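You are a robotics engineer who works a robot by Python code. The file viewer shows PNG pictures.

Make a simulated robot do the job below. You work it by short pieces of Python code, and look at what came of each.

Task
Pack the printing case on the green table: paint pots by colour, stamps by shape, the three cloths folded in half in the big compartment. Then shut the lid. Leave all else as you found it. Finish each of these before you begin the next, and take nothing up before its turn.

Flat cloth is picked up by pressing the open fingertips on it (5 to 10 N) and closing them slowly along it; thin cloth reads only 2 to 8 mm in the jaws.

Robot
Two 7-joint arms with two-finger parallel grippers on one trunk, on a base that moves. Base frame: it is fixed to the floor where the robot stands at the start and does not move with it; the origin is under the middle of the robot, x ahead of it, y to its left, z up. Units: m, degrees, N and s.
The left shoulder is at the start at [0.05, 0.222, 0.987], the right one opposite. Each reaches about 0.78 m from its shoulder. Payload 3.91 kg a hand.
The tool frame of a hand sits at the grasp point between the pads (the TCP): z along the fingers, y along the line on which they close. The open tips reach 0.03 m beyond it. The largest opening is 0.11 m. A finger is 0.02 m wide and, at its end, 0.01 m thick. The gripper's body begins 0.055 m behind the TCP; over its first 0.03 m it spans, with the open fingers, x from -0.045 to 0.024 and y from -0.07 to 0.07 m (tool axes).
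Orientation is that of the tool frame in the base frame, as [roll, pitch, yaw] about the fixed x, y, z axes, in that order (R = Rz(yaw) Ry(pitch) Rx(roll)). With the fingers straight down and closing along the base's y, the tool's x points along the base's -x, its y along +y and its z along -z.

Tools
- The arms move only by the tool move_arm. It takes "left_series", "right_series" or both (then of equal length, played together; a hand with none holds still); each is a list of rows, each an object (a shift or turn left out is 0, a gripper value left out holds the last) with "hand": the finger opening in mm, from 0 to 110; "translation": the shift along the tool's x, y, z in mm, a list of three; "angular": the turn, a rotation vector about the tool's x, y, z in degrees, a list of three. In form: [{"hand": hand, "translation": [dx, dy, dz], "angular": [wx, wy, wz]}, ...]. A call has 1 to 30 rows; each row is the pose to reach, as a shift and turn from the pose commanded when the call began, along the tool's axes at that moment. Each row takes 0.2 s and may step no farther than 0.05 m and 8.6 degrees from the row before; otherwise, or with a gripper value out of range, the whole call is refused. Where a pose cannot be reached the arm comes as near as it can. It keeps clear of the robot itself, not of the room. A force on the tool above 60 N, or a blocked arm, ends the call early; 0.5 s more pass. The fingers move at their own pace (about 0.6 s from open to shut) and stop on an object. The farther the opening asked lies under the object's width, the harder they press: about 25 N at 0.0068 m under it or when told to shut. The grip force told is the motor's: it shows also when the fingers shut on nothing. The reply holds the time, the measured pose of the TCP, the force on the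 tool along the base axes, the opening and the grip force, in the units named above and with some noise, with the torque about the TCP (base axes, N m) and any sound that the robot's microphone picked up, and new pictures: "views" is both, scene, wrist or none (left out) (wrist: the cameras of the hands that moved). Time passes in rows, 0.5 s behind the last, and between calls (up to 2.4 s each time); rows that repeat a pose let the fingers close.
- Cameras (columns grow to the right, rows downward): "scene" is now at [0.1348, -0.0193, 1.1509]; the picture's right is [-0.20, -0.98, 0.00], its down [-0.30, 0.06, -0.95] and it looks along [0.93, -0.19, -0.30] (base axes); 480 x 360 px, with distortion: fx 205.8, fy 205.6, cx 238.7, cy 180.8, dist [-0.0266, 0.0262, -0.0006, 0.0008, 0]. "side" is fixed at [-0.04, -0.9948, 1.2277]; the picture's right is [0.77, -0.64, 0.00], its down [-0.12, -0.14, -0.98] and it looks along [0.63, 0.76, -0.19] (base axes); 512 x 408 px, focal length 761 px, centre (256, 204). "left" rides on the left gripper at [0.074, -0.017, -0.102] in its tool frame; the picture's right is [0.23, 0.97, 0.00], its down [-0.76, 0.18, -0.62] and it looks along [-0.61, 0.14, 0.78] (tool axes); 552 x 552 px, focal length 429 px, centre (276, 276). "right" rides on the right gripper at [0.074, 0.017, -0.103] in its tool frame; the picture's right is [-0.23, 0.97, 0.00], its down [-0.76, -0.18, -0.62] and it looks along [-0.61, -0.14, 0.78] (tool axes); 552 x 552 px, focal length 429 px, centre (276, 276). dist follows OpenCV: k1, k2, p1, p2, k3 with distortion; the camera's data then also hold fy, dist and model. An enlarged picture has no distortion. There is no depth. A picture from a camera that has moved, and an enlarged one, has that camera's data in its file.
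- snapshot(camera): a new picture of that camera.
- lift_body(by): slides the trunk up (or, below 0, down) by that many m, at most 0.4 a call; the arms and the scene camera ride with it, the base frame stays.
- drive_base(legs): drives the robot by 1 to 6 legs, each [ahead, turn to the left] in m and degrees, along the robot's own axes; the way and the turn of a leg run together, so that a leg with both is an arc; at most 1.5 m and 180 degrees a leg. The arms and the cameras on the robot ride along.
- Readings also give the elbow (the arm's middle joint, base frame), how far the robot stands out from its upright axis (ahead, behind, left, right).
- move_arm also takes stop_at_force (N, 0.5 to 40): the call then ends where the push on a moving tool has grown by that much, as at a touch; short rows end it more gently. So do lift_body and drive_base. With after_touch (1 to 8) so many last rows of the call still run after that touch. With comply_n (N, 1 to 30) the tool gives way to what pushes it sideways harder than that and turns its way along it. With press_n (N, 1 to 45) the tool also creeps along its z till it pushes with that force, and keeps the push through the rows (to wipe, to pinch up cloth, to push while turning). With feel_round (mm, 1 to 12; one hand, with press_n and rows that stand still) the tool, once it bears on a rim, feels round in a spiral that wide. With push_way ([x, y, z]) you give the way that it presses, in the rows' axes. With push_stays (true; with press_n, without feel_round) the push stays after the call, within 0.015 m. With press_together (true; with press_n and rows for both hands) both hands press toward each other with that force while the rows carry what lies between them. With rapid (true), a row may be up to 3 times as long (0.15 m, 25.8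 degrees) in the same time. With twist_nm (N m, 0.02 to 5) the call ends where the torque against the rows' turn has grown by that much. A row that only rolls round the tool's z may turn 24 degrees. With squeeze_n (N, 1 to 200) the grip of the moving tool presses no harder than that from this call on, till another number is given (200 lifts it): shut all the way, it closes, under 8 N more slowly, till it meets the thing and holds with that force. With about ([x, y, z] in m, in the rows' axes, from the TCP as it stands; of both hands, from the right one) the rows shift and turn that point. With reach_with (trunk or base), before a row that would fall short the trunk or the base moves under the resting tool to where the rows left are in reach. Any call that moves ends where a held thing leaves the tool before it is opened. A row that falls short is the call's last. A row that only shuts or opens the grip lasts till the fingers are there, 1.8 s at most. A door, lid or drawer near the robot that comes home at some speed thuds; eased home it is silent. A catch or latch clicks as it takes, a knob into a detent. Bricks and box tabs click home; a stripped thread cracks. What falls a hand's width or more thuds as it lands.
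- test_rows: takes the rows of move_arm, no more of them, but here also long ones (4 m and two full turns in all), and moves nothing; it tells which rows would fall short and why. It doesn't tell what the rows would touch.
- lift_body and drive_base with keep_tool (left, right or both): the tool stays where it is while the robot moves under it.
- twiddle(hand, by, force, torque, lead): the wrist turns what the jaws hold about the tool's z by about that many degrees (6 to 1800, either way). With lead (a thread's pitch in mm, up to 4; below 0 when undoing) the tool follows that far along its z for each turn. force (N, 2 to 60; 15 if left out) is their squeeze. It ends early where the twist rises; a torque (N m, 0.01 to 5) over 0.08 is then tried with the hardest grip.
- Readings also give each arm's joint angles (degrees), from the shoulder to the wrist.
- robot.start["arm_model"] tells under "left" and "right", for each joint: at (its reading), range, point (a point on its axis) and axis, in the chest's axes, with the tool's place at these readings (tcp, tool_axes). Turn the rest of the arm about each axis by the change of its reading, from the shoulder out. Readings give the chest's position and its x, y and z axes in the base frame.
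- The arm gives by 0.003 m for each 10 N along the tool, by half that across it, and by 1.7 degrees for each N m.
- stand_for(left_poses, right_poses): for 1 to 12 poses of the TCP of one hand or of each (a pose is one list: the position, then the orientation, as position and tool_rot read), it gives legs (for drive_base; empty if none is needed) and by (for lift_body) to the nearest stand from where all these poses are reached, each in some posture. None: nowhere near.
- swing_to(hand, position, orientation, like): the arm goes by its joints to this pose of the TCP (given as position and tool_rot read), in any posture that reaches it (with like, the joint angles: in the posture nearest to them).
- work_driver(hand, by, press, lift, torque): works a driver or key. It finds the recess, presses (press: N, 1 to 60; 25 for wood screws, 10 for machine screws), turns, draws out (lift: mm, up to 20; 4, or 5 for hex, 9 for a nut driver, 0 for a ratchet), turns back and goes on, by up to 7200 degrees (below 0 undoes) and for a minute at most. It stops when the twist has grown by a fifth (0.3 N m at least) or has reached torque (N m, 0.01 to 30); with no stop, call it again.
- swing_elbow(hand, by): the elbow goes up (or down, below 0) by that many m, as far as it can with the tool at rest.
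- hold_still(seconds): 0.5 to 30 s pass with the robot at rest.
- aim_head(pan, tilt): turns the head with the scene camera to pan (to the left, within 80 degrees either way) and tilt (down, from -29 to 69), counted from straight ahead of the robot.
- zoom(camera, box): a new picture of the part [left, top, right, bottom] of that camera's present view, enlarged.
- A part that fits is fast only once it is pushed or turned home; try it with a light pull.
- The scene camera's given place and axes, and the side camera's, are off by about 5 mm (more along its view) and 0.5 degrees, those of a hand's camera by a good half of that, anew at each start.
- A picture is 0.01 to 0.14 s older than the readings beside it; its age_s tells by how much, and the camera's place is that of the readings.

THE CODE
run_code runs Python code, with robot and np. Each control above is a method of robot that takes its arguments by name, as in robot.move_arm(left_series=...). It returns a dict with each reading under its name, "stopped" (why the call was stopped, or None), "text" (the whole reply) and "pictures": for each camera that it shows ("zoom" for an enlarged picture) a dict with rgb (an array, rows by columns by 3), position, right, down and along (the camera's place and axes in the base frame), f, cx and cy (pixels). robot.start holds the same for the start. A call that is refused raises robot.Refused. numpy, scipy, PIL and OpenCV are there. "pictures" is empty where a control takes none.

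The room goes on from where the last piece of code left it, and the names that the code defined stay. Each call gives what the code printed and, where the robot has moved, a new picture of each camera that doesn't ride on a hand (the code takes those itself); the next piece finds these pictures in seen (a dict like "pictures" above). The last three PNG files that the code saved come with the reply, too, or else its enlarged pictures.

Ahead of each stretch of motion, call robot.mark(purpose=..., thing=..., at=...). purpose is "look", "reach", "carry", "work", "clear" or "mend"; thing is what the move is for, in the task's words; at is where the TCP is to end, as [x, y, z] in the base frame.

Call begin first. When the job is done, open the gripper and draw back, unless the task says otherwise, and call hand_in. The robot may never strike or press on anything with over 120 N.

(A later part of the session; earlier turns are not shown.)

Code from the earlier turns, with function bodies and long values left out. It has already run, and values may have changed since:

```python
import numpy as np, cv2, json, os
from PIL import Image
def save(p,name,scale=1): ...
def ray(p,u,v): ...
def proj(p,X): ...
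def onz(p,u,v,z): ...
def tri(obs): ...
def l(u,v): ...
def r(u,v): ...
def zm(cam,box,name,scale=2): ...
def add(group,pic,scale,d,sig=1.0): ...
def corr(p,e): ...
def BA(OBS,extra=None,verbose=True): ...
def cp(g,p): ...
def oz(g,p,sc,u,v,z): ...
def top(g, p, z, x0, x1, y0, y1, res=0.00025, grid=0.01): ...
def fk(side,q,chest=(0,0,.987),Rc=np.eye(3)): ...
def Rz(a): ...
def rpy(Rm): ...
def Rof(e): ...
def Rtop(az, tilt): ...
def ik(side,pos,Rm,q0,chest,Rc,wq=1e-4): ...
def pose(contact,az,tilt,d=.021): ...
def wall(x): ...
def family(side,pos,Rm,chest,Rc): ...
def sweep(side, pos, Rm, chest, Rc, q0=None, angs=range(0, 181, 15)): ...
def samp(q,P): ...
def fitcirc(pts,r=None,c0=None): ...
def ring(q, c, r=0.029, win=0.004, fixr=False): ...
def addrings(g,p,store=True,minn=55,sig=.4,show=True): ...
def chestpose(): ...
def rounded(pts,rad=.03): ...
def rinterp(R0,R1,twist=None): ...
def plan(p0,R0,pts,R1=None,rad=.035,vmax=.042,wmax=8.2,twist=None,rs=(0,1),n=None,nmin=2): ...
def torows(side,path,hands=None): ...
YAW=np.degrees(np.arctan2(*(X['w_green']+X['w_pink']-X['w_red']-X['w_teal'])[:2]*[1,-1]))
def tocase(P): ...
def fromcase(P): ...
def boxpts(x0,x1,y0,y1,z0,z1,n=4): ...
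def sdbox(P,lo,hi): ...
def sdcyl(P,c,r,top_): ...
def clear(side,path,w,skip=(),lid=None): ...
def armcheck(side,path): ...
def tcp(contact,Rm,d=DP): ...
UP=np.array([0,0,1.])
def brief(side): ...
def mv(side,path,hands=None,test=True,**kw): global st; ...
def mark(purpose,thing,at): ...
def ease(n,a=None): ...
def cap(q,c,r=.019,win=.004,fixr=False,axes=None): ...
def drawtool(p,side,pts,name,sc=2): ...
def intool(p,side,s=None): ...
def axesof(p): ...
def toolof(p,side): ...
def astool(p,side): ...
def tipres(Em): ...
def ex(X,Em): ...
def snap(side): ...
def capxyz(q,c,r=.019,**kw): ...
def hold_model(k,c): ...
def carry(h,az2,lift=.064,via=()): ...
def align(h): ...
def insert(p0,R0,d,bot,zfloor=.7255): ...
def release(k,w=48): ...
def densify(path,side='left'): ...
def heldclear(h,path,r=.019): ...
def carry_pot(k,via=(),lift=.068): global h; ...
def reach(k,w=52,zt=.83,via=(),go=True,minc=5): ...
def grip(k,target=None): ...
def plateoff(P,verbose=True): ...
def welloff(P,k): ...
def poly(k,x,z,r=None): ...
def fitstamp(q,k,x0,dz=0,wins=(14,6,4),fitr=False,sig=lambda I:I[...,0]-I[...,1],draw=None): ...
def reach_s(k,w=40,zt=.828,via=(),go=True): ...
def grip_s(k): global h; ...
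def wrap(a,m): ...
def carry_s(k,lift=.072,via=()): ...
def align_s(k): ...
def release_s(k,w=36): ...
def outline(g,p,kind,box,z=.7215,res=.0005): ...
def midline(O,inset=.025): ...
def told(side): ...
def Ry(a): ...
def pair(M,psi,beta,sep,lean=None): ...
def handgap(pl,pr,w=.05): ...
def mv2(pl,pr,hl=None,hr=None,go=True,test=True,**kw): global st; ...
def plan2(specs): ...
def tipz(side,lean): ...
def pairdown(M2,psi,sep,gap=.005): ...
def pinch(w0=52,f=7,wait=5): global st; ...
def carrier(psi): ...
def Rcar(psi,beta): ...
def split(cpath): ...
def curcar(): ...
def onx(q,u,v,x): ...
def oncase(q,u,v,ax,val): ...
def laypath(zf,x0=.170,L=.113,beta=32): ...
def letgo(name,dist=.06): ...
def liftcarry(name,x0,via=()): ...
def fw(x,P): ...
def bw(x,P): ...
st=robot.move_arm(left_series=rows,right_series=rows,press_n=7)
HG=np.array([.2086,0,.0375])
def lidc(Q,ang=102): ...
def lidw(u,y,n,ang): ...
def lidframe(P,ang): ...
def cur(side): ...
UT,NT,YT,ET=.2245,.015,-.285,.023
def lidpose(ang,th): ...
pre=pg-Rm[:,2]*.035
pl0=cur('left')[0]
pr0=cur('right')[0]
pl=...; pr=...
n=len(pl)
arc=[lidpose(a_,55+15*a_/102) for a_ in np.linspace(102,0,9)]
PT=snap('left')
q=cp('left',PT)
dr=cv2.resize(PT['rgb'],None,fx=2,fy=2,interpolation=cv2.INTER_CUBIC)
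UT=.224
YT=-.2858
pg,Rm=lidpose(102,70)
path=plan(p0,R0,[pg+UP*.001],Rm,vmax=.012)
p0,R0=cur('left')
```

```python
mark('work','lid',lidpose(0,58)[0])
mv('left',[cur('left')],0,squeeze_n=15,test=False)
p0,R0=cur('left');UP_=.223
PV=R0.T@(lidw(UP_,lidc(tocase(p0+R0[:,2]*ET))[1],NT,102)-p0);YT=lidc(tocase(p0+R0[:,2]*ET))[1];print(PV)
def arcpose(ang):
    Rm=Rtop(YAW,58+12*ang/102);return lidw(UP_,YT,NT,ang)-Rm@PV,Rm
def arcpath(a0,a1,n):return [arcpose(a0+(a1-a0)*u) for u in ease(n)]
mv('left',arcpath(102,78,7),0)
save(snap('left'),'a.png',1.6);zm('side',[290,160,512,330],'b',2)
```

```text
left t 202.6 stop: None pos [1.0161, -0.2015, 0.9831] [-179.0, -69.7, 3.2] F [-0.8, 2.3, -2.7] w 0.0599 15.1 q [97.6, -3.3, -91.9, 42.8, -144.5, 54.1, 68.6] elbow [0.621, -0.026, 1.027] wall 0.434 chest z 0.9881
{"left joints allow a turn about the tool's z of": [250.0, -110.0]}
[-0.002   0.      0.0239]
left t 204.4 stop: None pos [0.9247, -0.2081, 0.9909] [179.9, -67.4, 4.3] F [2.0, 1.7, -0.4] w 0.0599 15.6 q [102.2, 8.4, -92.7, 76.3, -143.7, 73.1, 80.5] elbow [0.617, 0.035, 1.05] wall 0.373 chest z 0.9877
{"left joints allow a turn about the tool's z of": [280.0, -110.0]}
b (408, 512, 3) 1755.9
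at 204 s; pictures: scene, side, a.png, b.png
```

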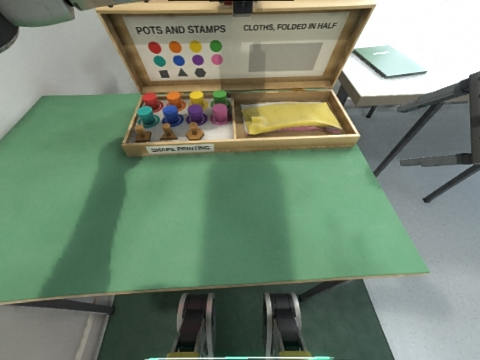

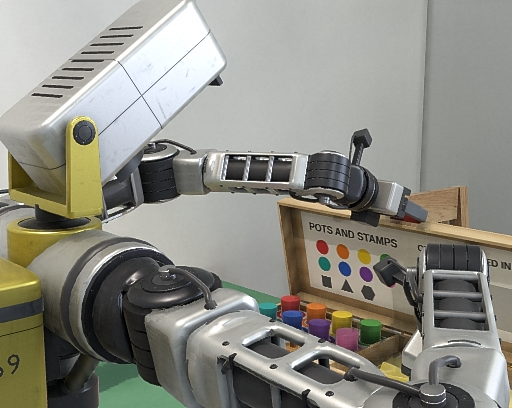

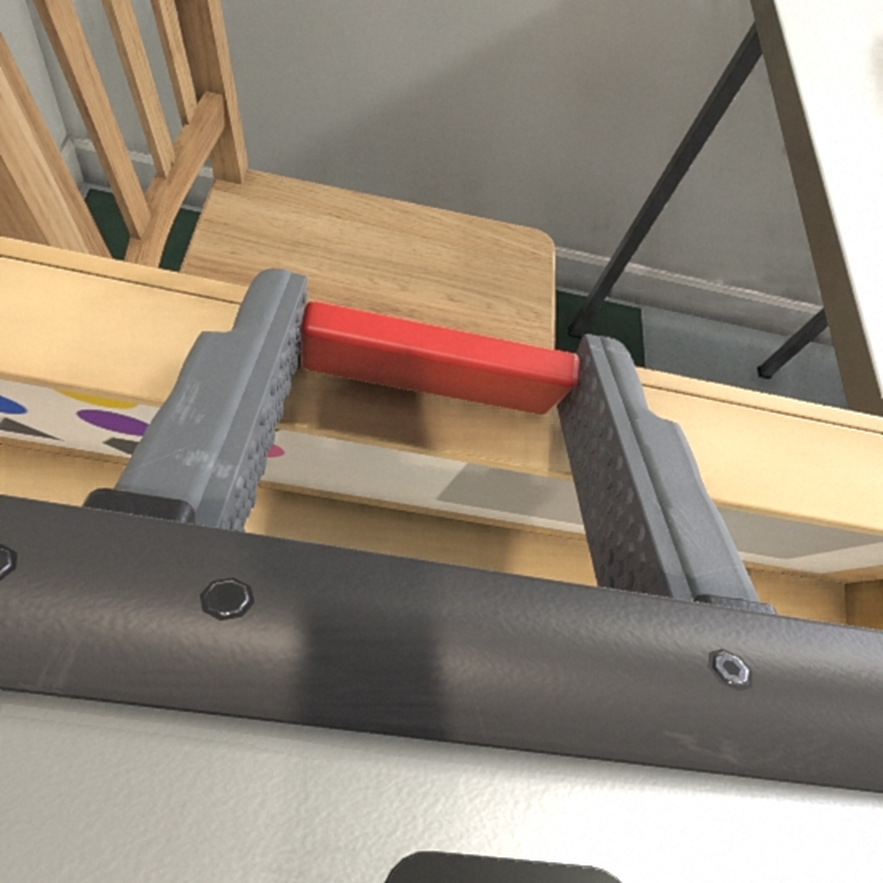

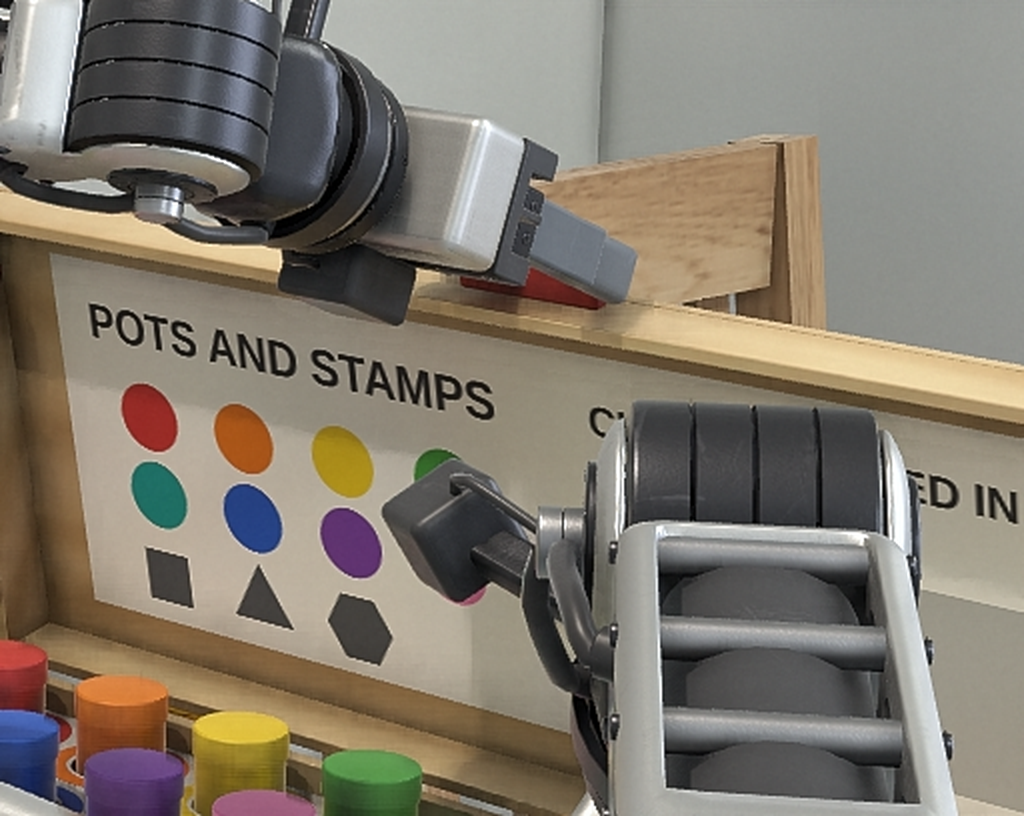

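```python
path=arcpath(78,4,17);print(handgap(path,[cur('right')]*len(path),.08))
mv('left',path,0)
save(snap('left'),'a.png',1.6);zm('scene',[105,40,385,200],'b');zm('side',[200,270,440,408],'c',2)
```

```text
(np.float64(0.151), 9)
left t 208.1 stop: None pos [0.7329, -0.2222, 0.8033] [-179.9, -57.9, 4.4] F [-3.3, 6.7, 0.2] w 0.06 15.3 q [93.3, 7.7, -109.7, 113.7, -148.2, 95.5, 116.3] elbow [0.624, 0.033, 0.999] wall 0.375 chest z 0.989
{"left joints allow a turn about the tool's z of": [170.0, -70.0]}
b (358, 480, 3) 350.4
c (408, 512, 3) 1624.2
at 208 s; pictures: scene, side, a.png, b.png, c.png
```

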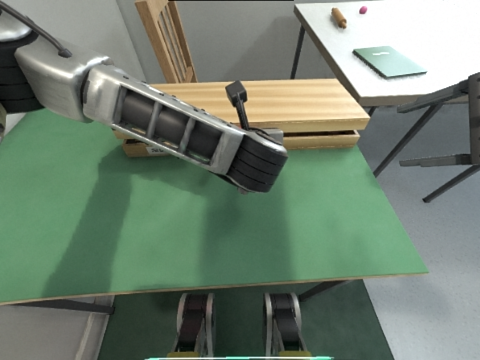

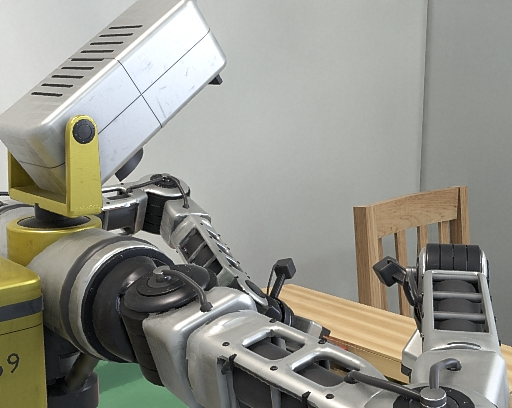

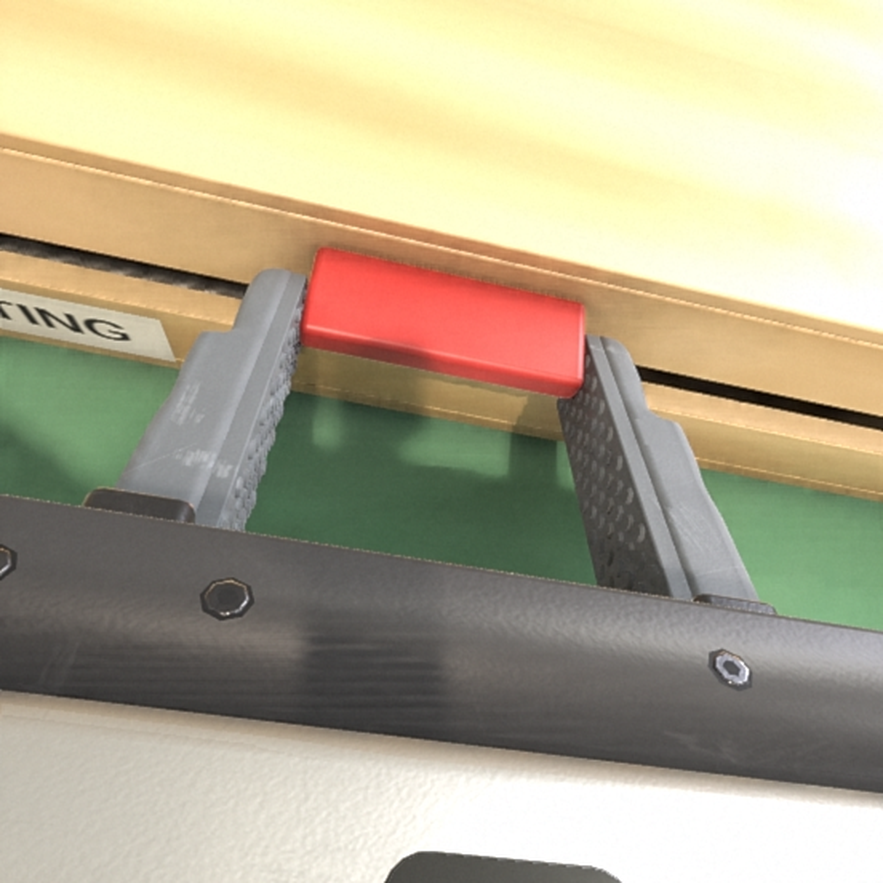

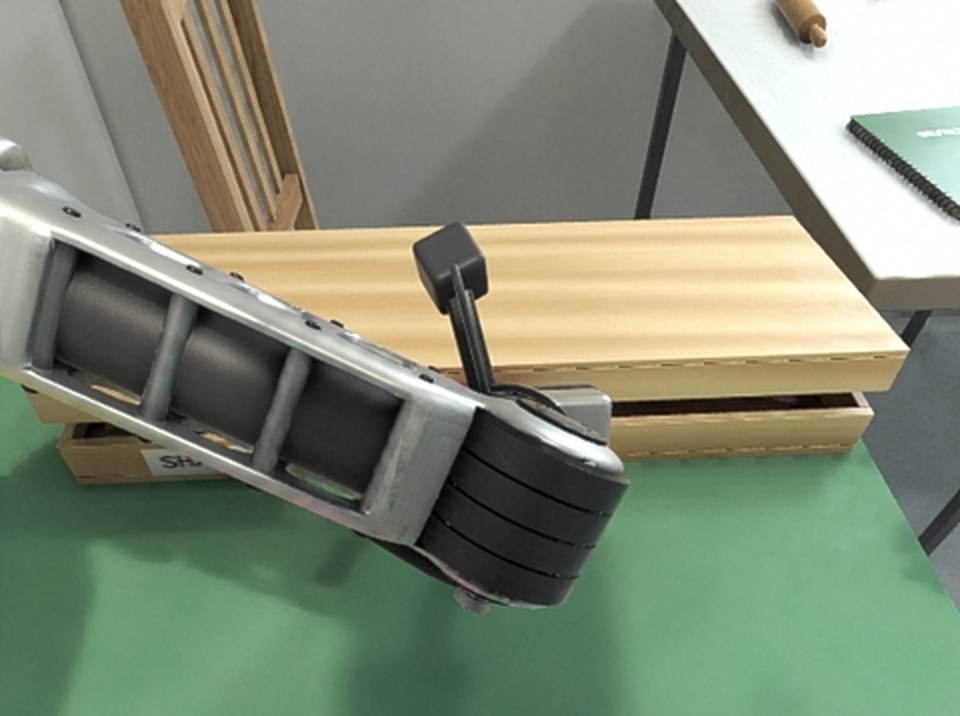

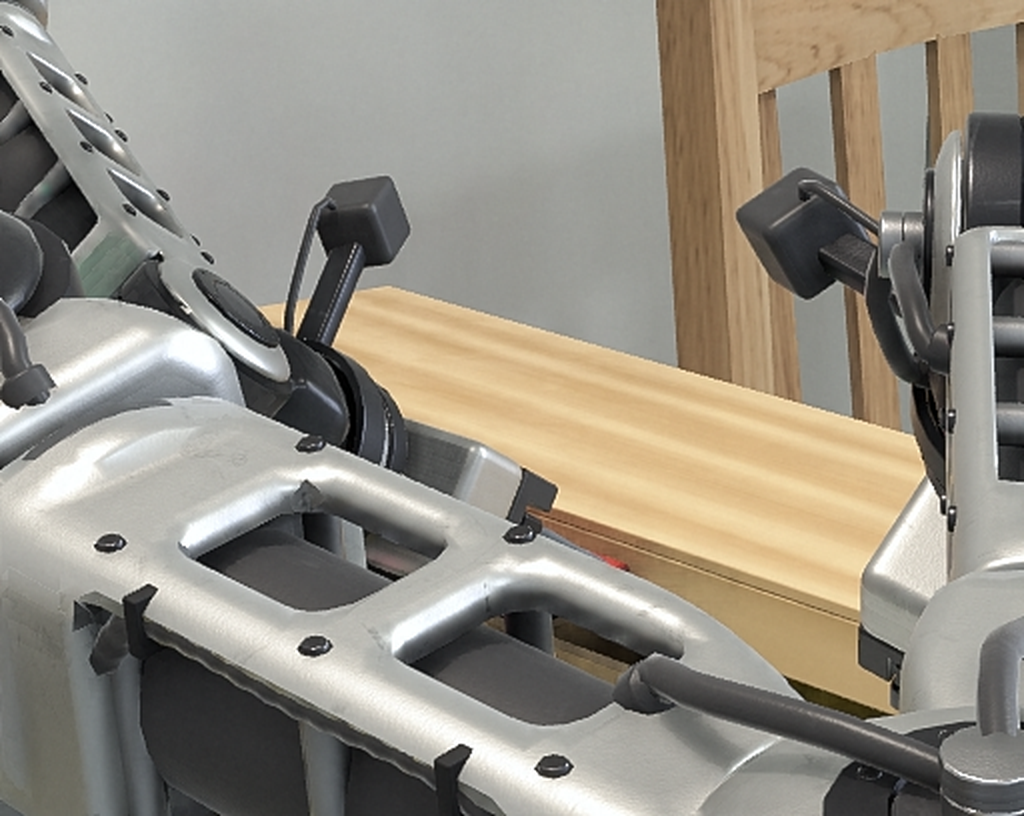

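```python
p0,R0=cur('left');pe=arcpose(-1.2)[0]-arcpose(4)[0]+p0+[-.0006,.0008,0]
path=[(p0+(pe-p0)*t,R0) for t in(.2,.42,.6,.72,.82,.91,1)]
mv('left',path,0,stop_at_force=8)
print(st['text'][-500:])
p1,R1=cur('left');print('went down',(p0-p1)[2],lidc(tocase(p1+R1@PV),0))
save(snap('left'),'a.png',1.6);zm('scene',[275,100,375,175],'b')
```

```text
left t 209.8 stop: None pos [0.7308, -0.2223, 0.7835] [-179.8, -57.9, 4.2] F [-3.2, 3.8, 0.8] w 0.0599 16.2 q [94.4, 5.6, -114.7, 112.8, -148.2, 93.2, 121.0] elbow [0.625, 0.023, 1.003] wall 0.385 chest z 0.9891
{"left joints allow a turn about the tool's z of": [150.0, -70.0]}
]
right_grip_width: 0.0796
right_grasp_force: 0.1
right_joint angles: [108.4, 97.4, -98.8, 134.0, -85.6, 57.8, -62.5]
right_elbow: [0.327, -0.737, 0.98]
left joints allow a turn about the tool's z of: [150.0, -70.0]
trunk travel left (down, up): [-0.23, 0.252]
robot x, y, heading: [0.2813, -0.2165, 1.3]
stands out: [0.48, 0.29, 0.3, 0.58]
chest position: [0.2818, -0.218, 0.9891]
chest axes: [[0.9998, 0.0219, 0.0005], [-0.0219, 0.9998, -0.0001], [-0.0005, 0.0001, 1.0]]
head pan, tilt: [0.0, 53.9]
went down 0.019748742918665463 [ 0.2276 -0.2857  0.0111]
b (358, 480, 3) 976.7
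at 210 s; pictures: scene, side, a.png, b.png
```

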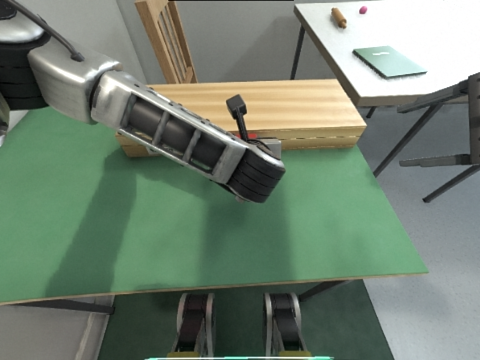

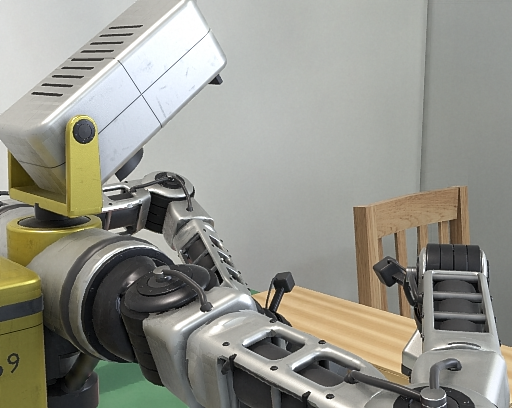

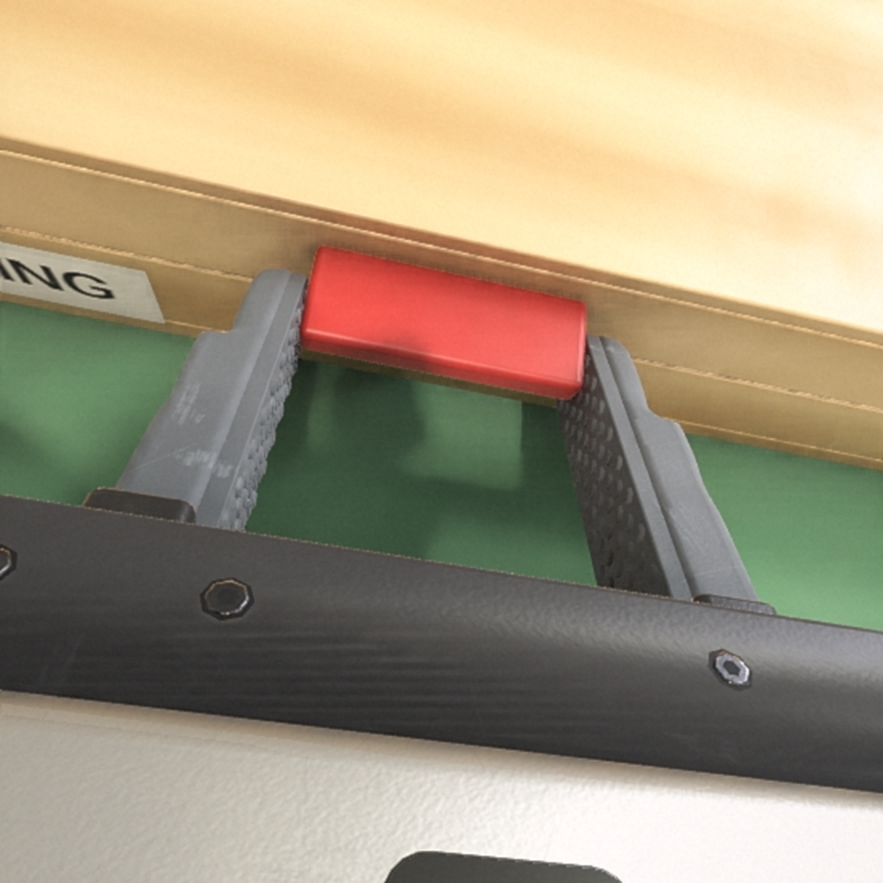

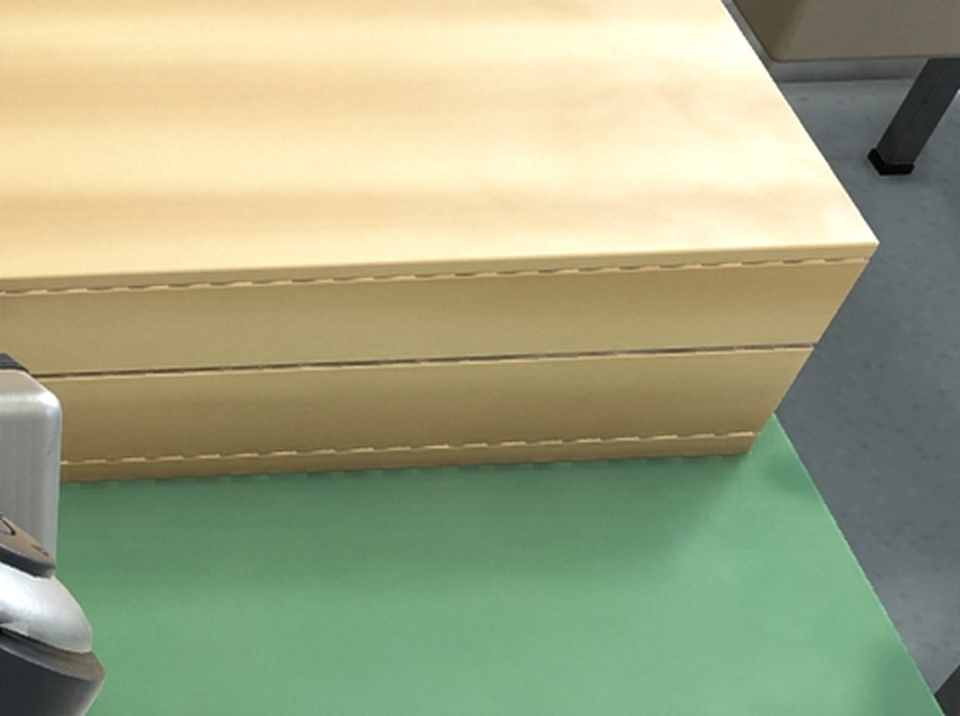

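```python
p0,R0=cur('left')
mv('left',[(p0-UP*z,R0) for z in(.0015,.003,.0045)],0,stop_at_force=8)
p1,R1=cur('left');print('went down',(p0-p1)[2])
zm('scene',[275,100,375,175],'b')
```

```text
left t 210.6 stop: None pos [0.7308, -0.2222, 0.7832] [-179.6, -58.4, 4.0] F [-4.6, 4.5, 7.6] w 0.0598 15.5 q [94.2, 5.4, -115.0, 112.7, -148.7, 93.5, 121.1] elbow [0.625, 0.022, 1.003] wall 0.386 chest z 0.9892
{"left joints allow a turn about the tool's z of": [150.0, -70.0]}
went down 0.0003857096307507968
b (358, 480, 3) 976.7
at 211 s; pictures: scene, side, b.png
```

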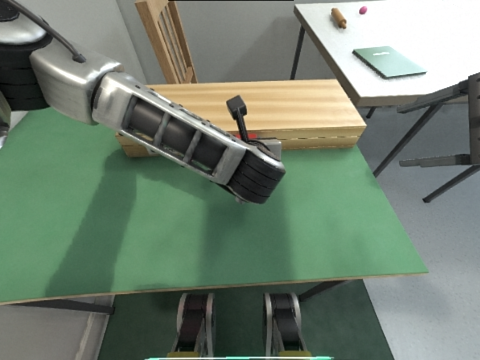

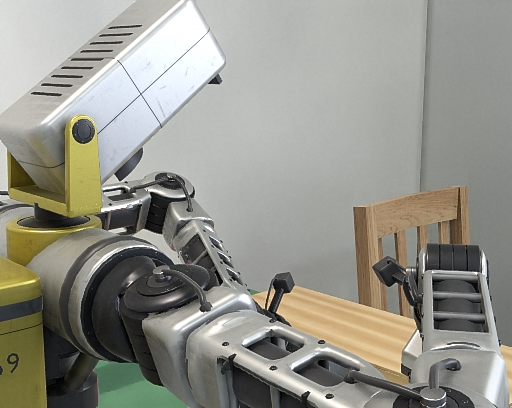

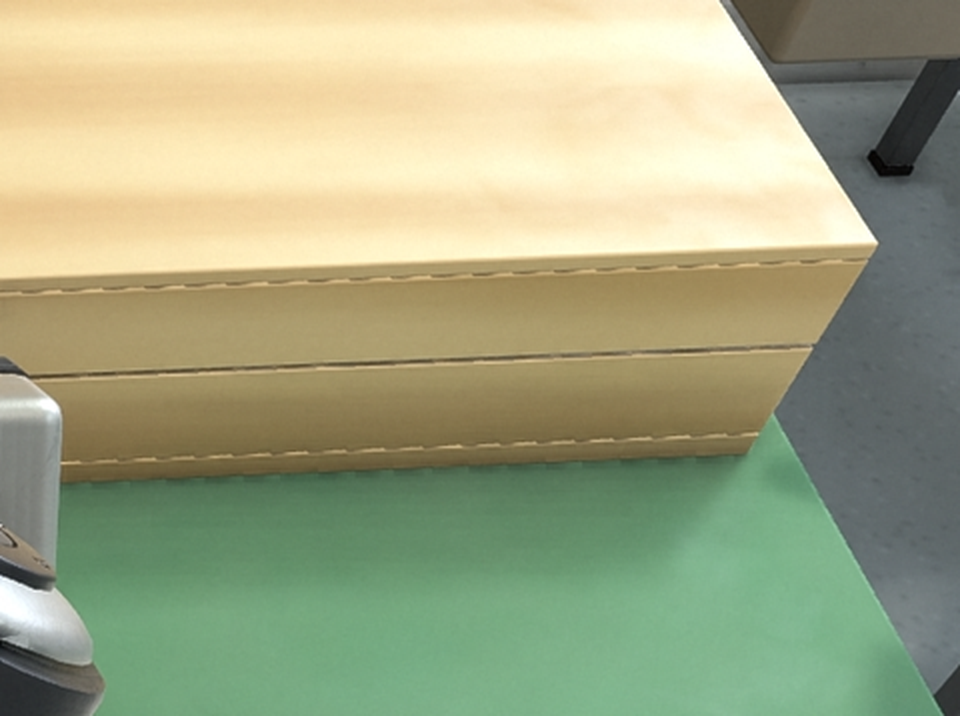

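```python
p0,R0=cur('left');b=p0+UP*.003
pe=np.array([.655,-.17,.90]);Re=Rtop(YAW,45)
path=[(b,R0),(b,R0)]+plan(b,R0,[b-R0[:,2]*.055,pe],Re,rad=.035,vmax=.03,rs=(.2,1))
print(len(path),armcheck('left',path),clear('left',path[3:],.09,lid=0)[:3],handgap(path,[cur('right')]*len(path),.09))
mark('clear','lid',pe)
mv('left',path,95,squeeze_n=200)
save(snap('left'),'a.png',1.6);zm('scene',[105,50,385,200],'b');save(snap('right'),'c.png',1.4)
```

```text
9 wrist max 0.358, worst elbow-wall 0.310 [('fing-lid', 36, 0), ('fing-case', 52, 0), ('fing-table', 61, 0)] (np.float64(0.165), 0)
left t 213.0 stop: None pos [0.6576, -0.1679, 0.8964] [-179.7, -44.7, 4.0] F [0.7, 0.9, -3.0] w 0.0948 0.0 q [109.9, 20.6, -95.6, 132.5, -115.9, 97.2, 113.8] elbow [0.594, 0.097, 1.083] wall 0.309 chest z 0.9873
{"left joints allow a turn about the tool's z of": [300.0, -70.0]}
b (358, 480, 3) 350.4
at 213 s; pictures: scene, side, a.png, b.png, c.png
```

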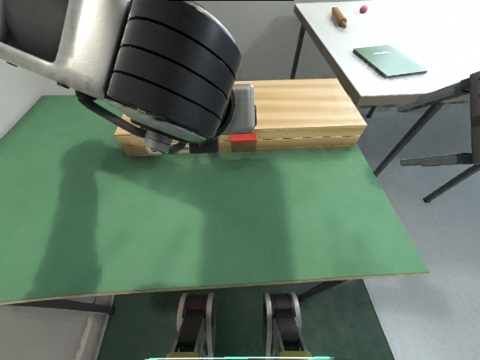

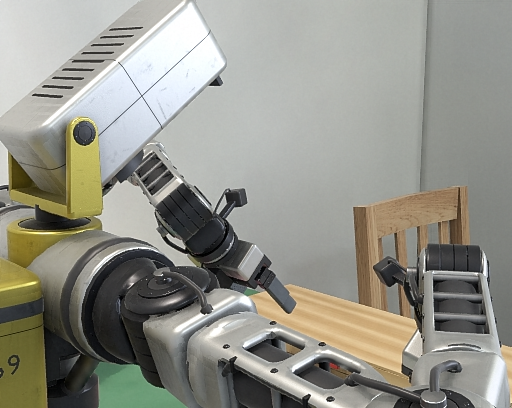

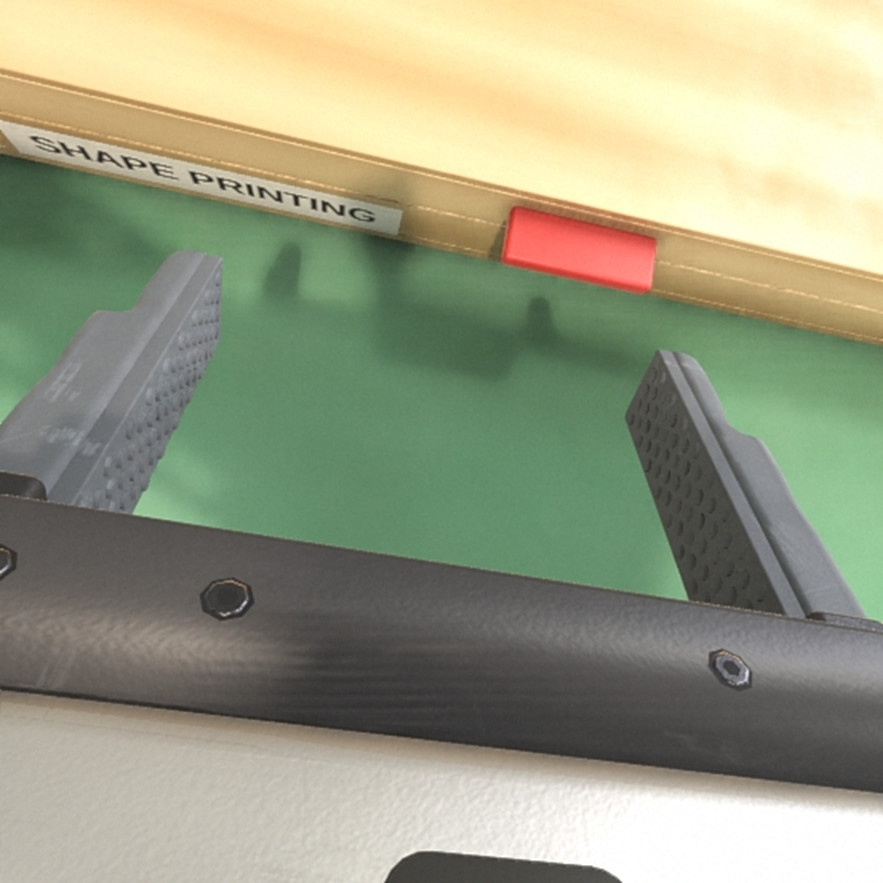

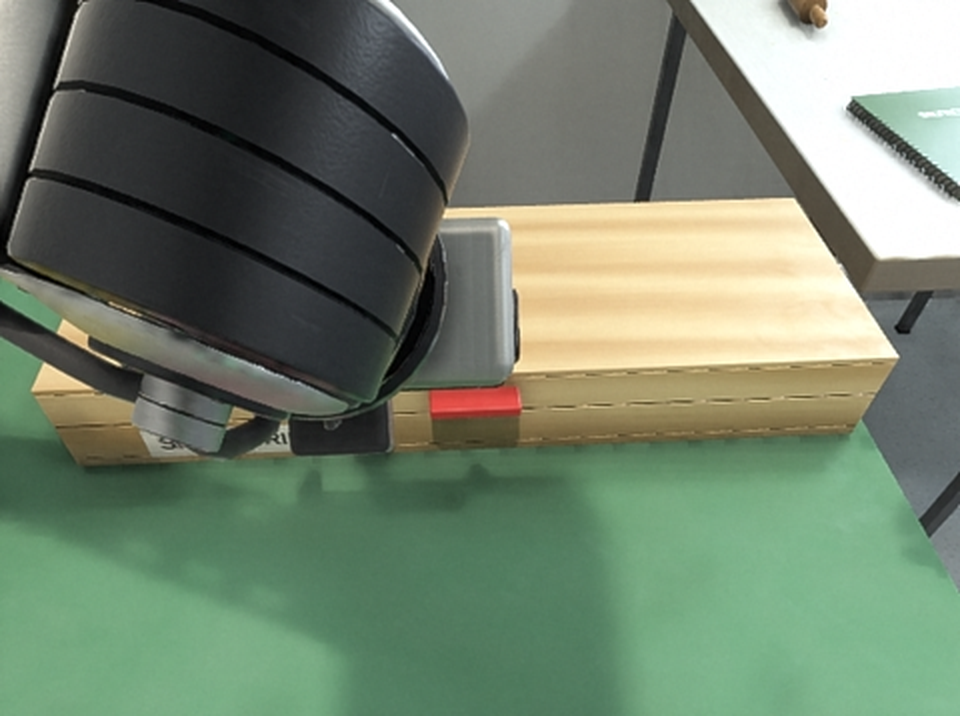

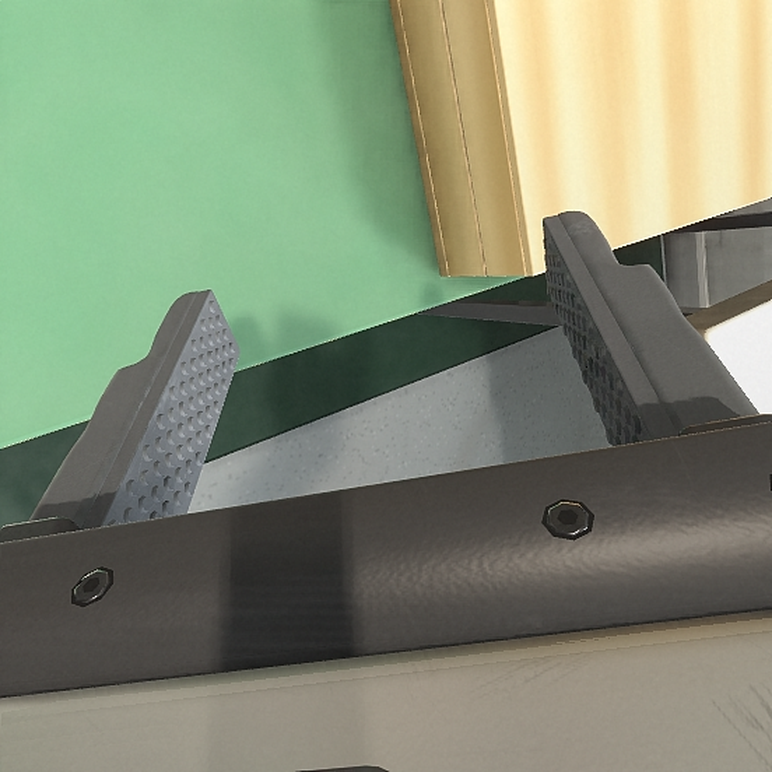

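Request:
hand_in()

```text
Handed in.
```

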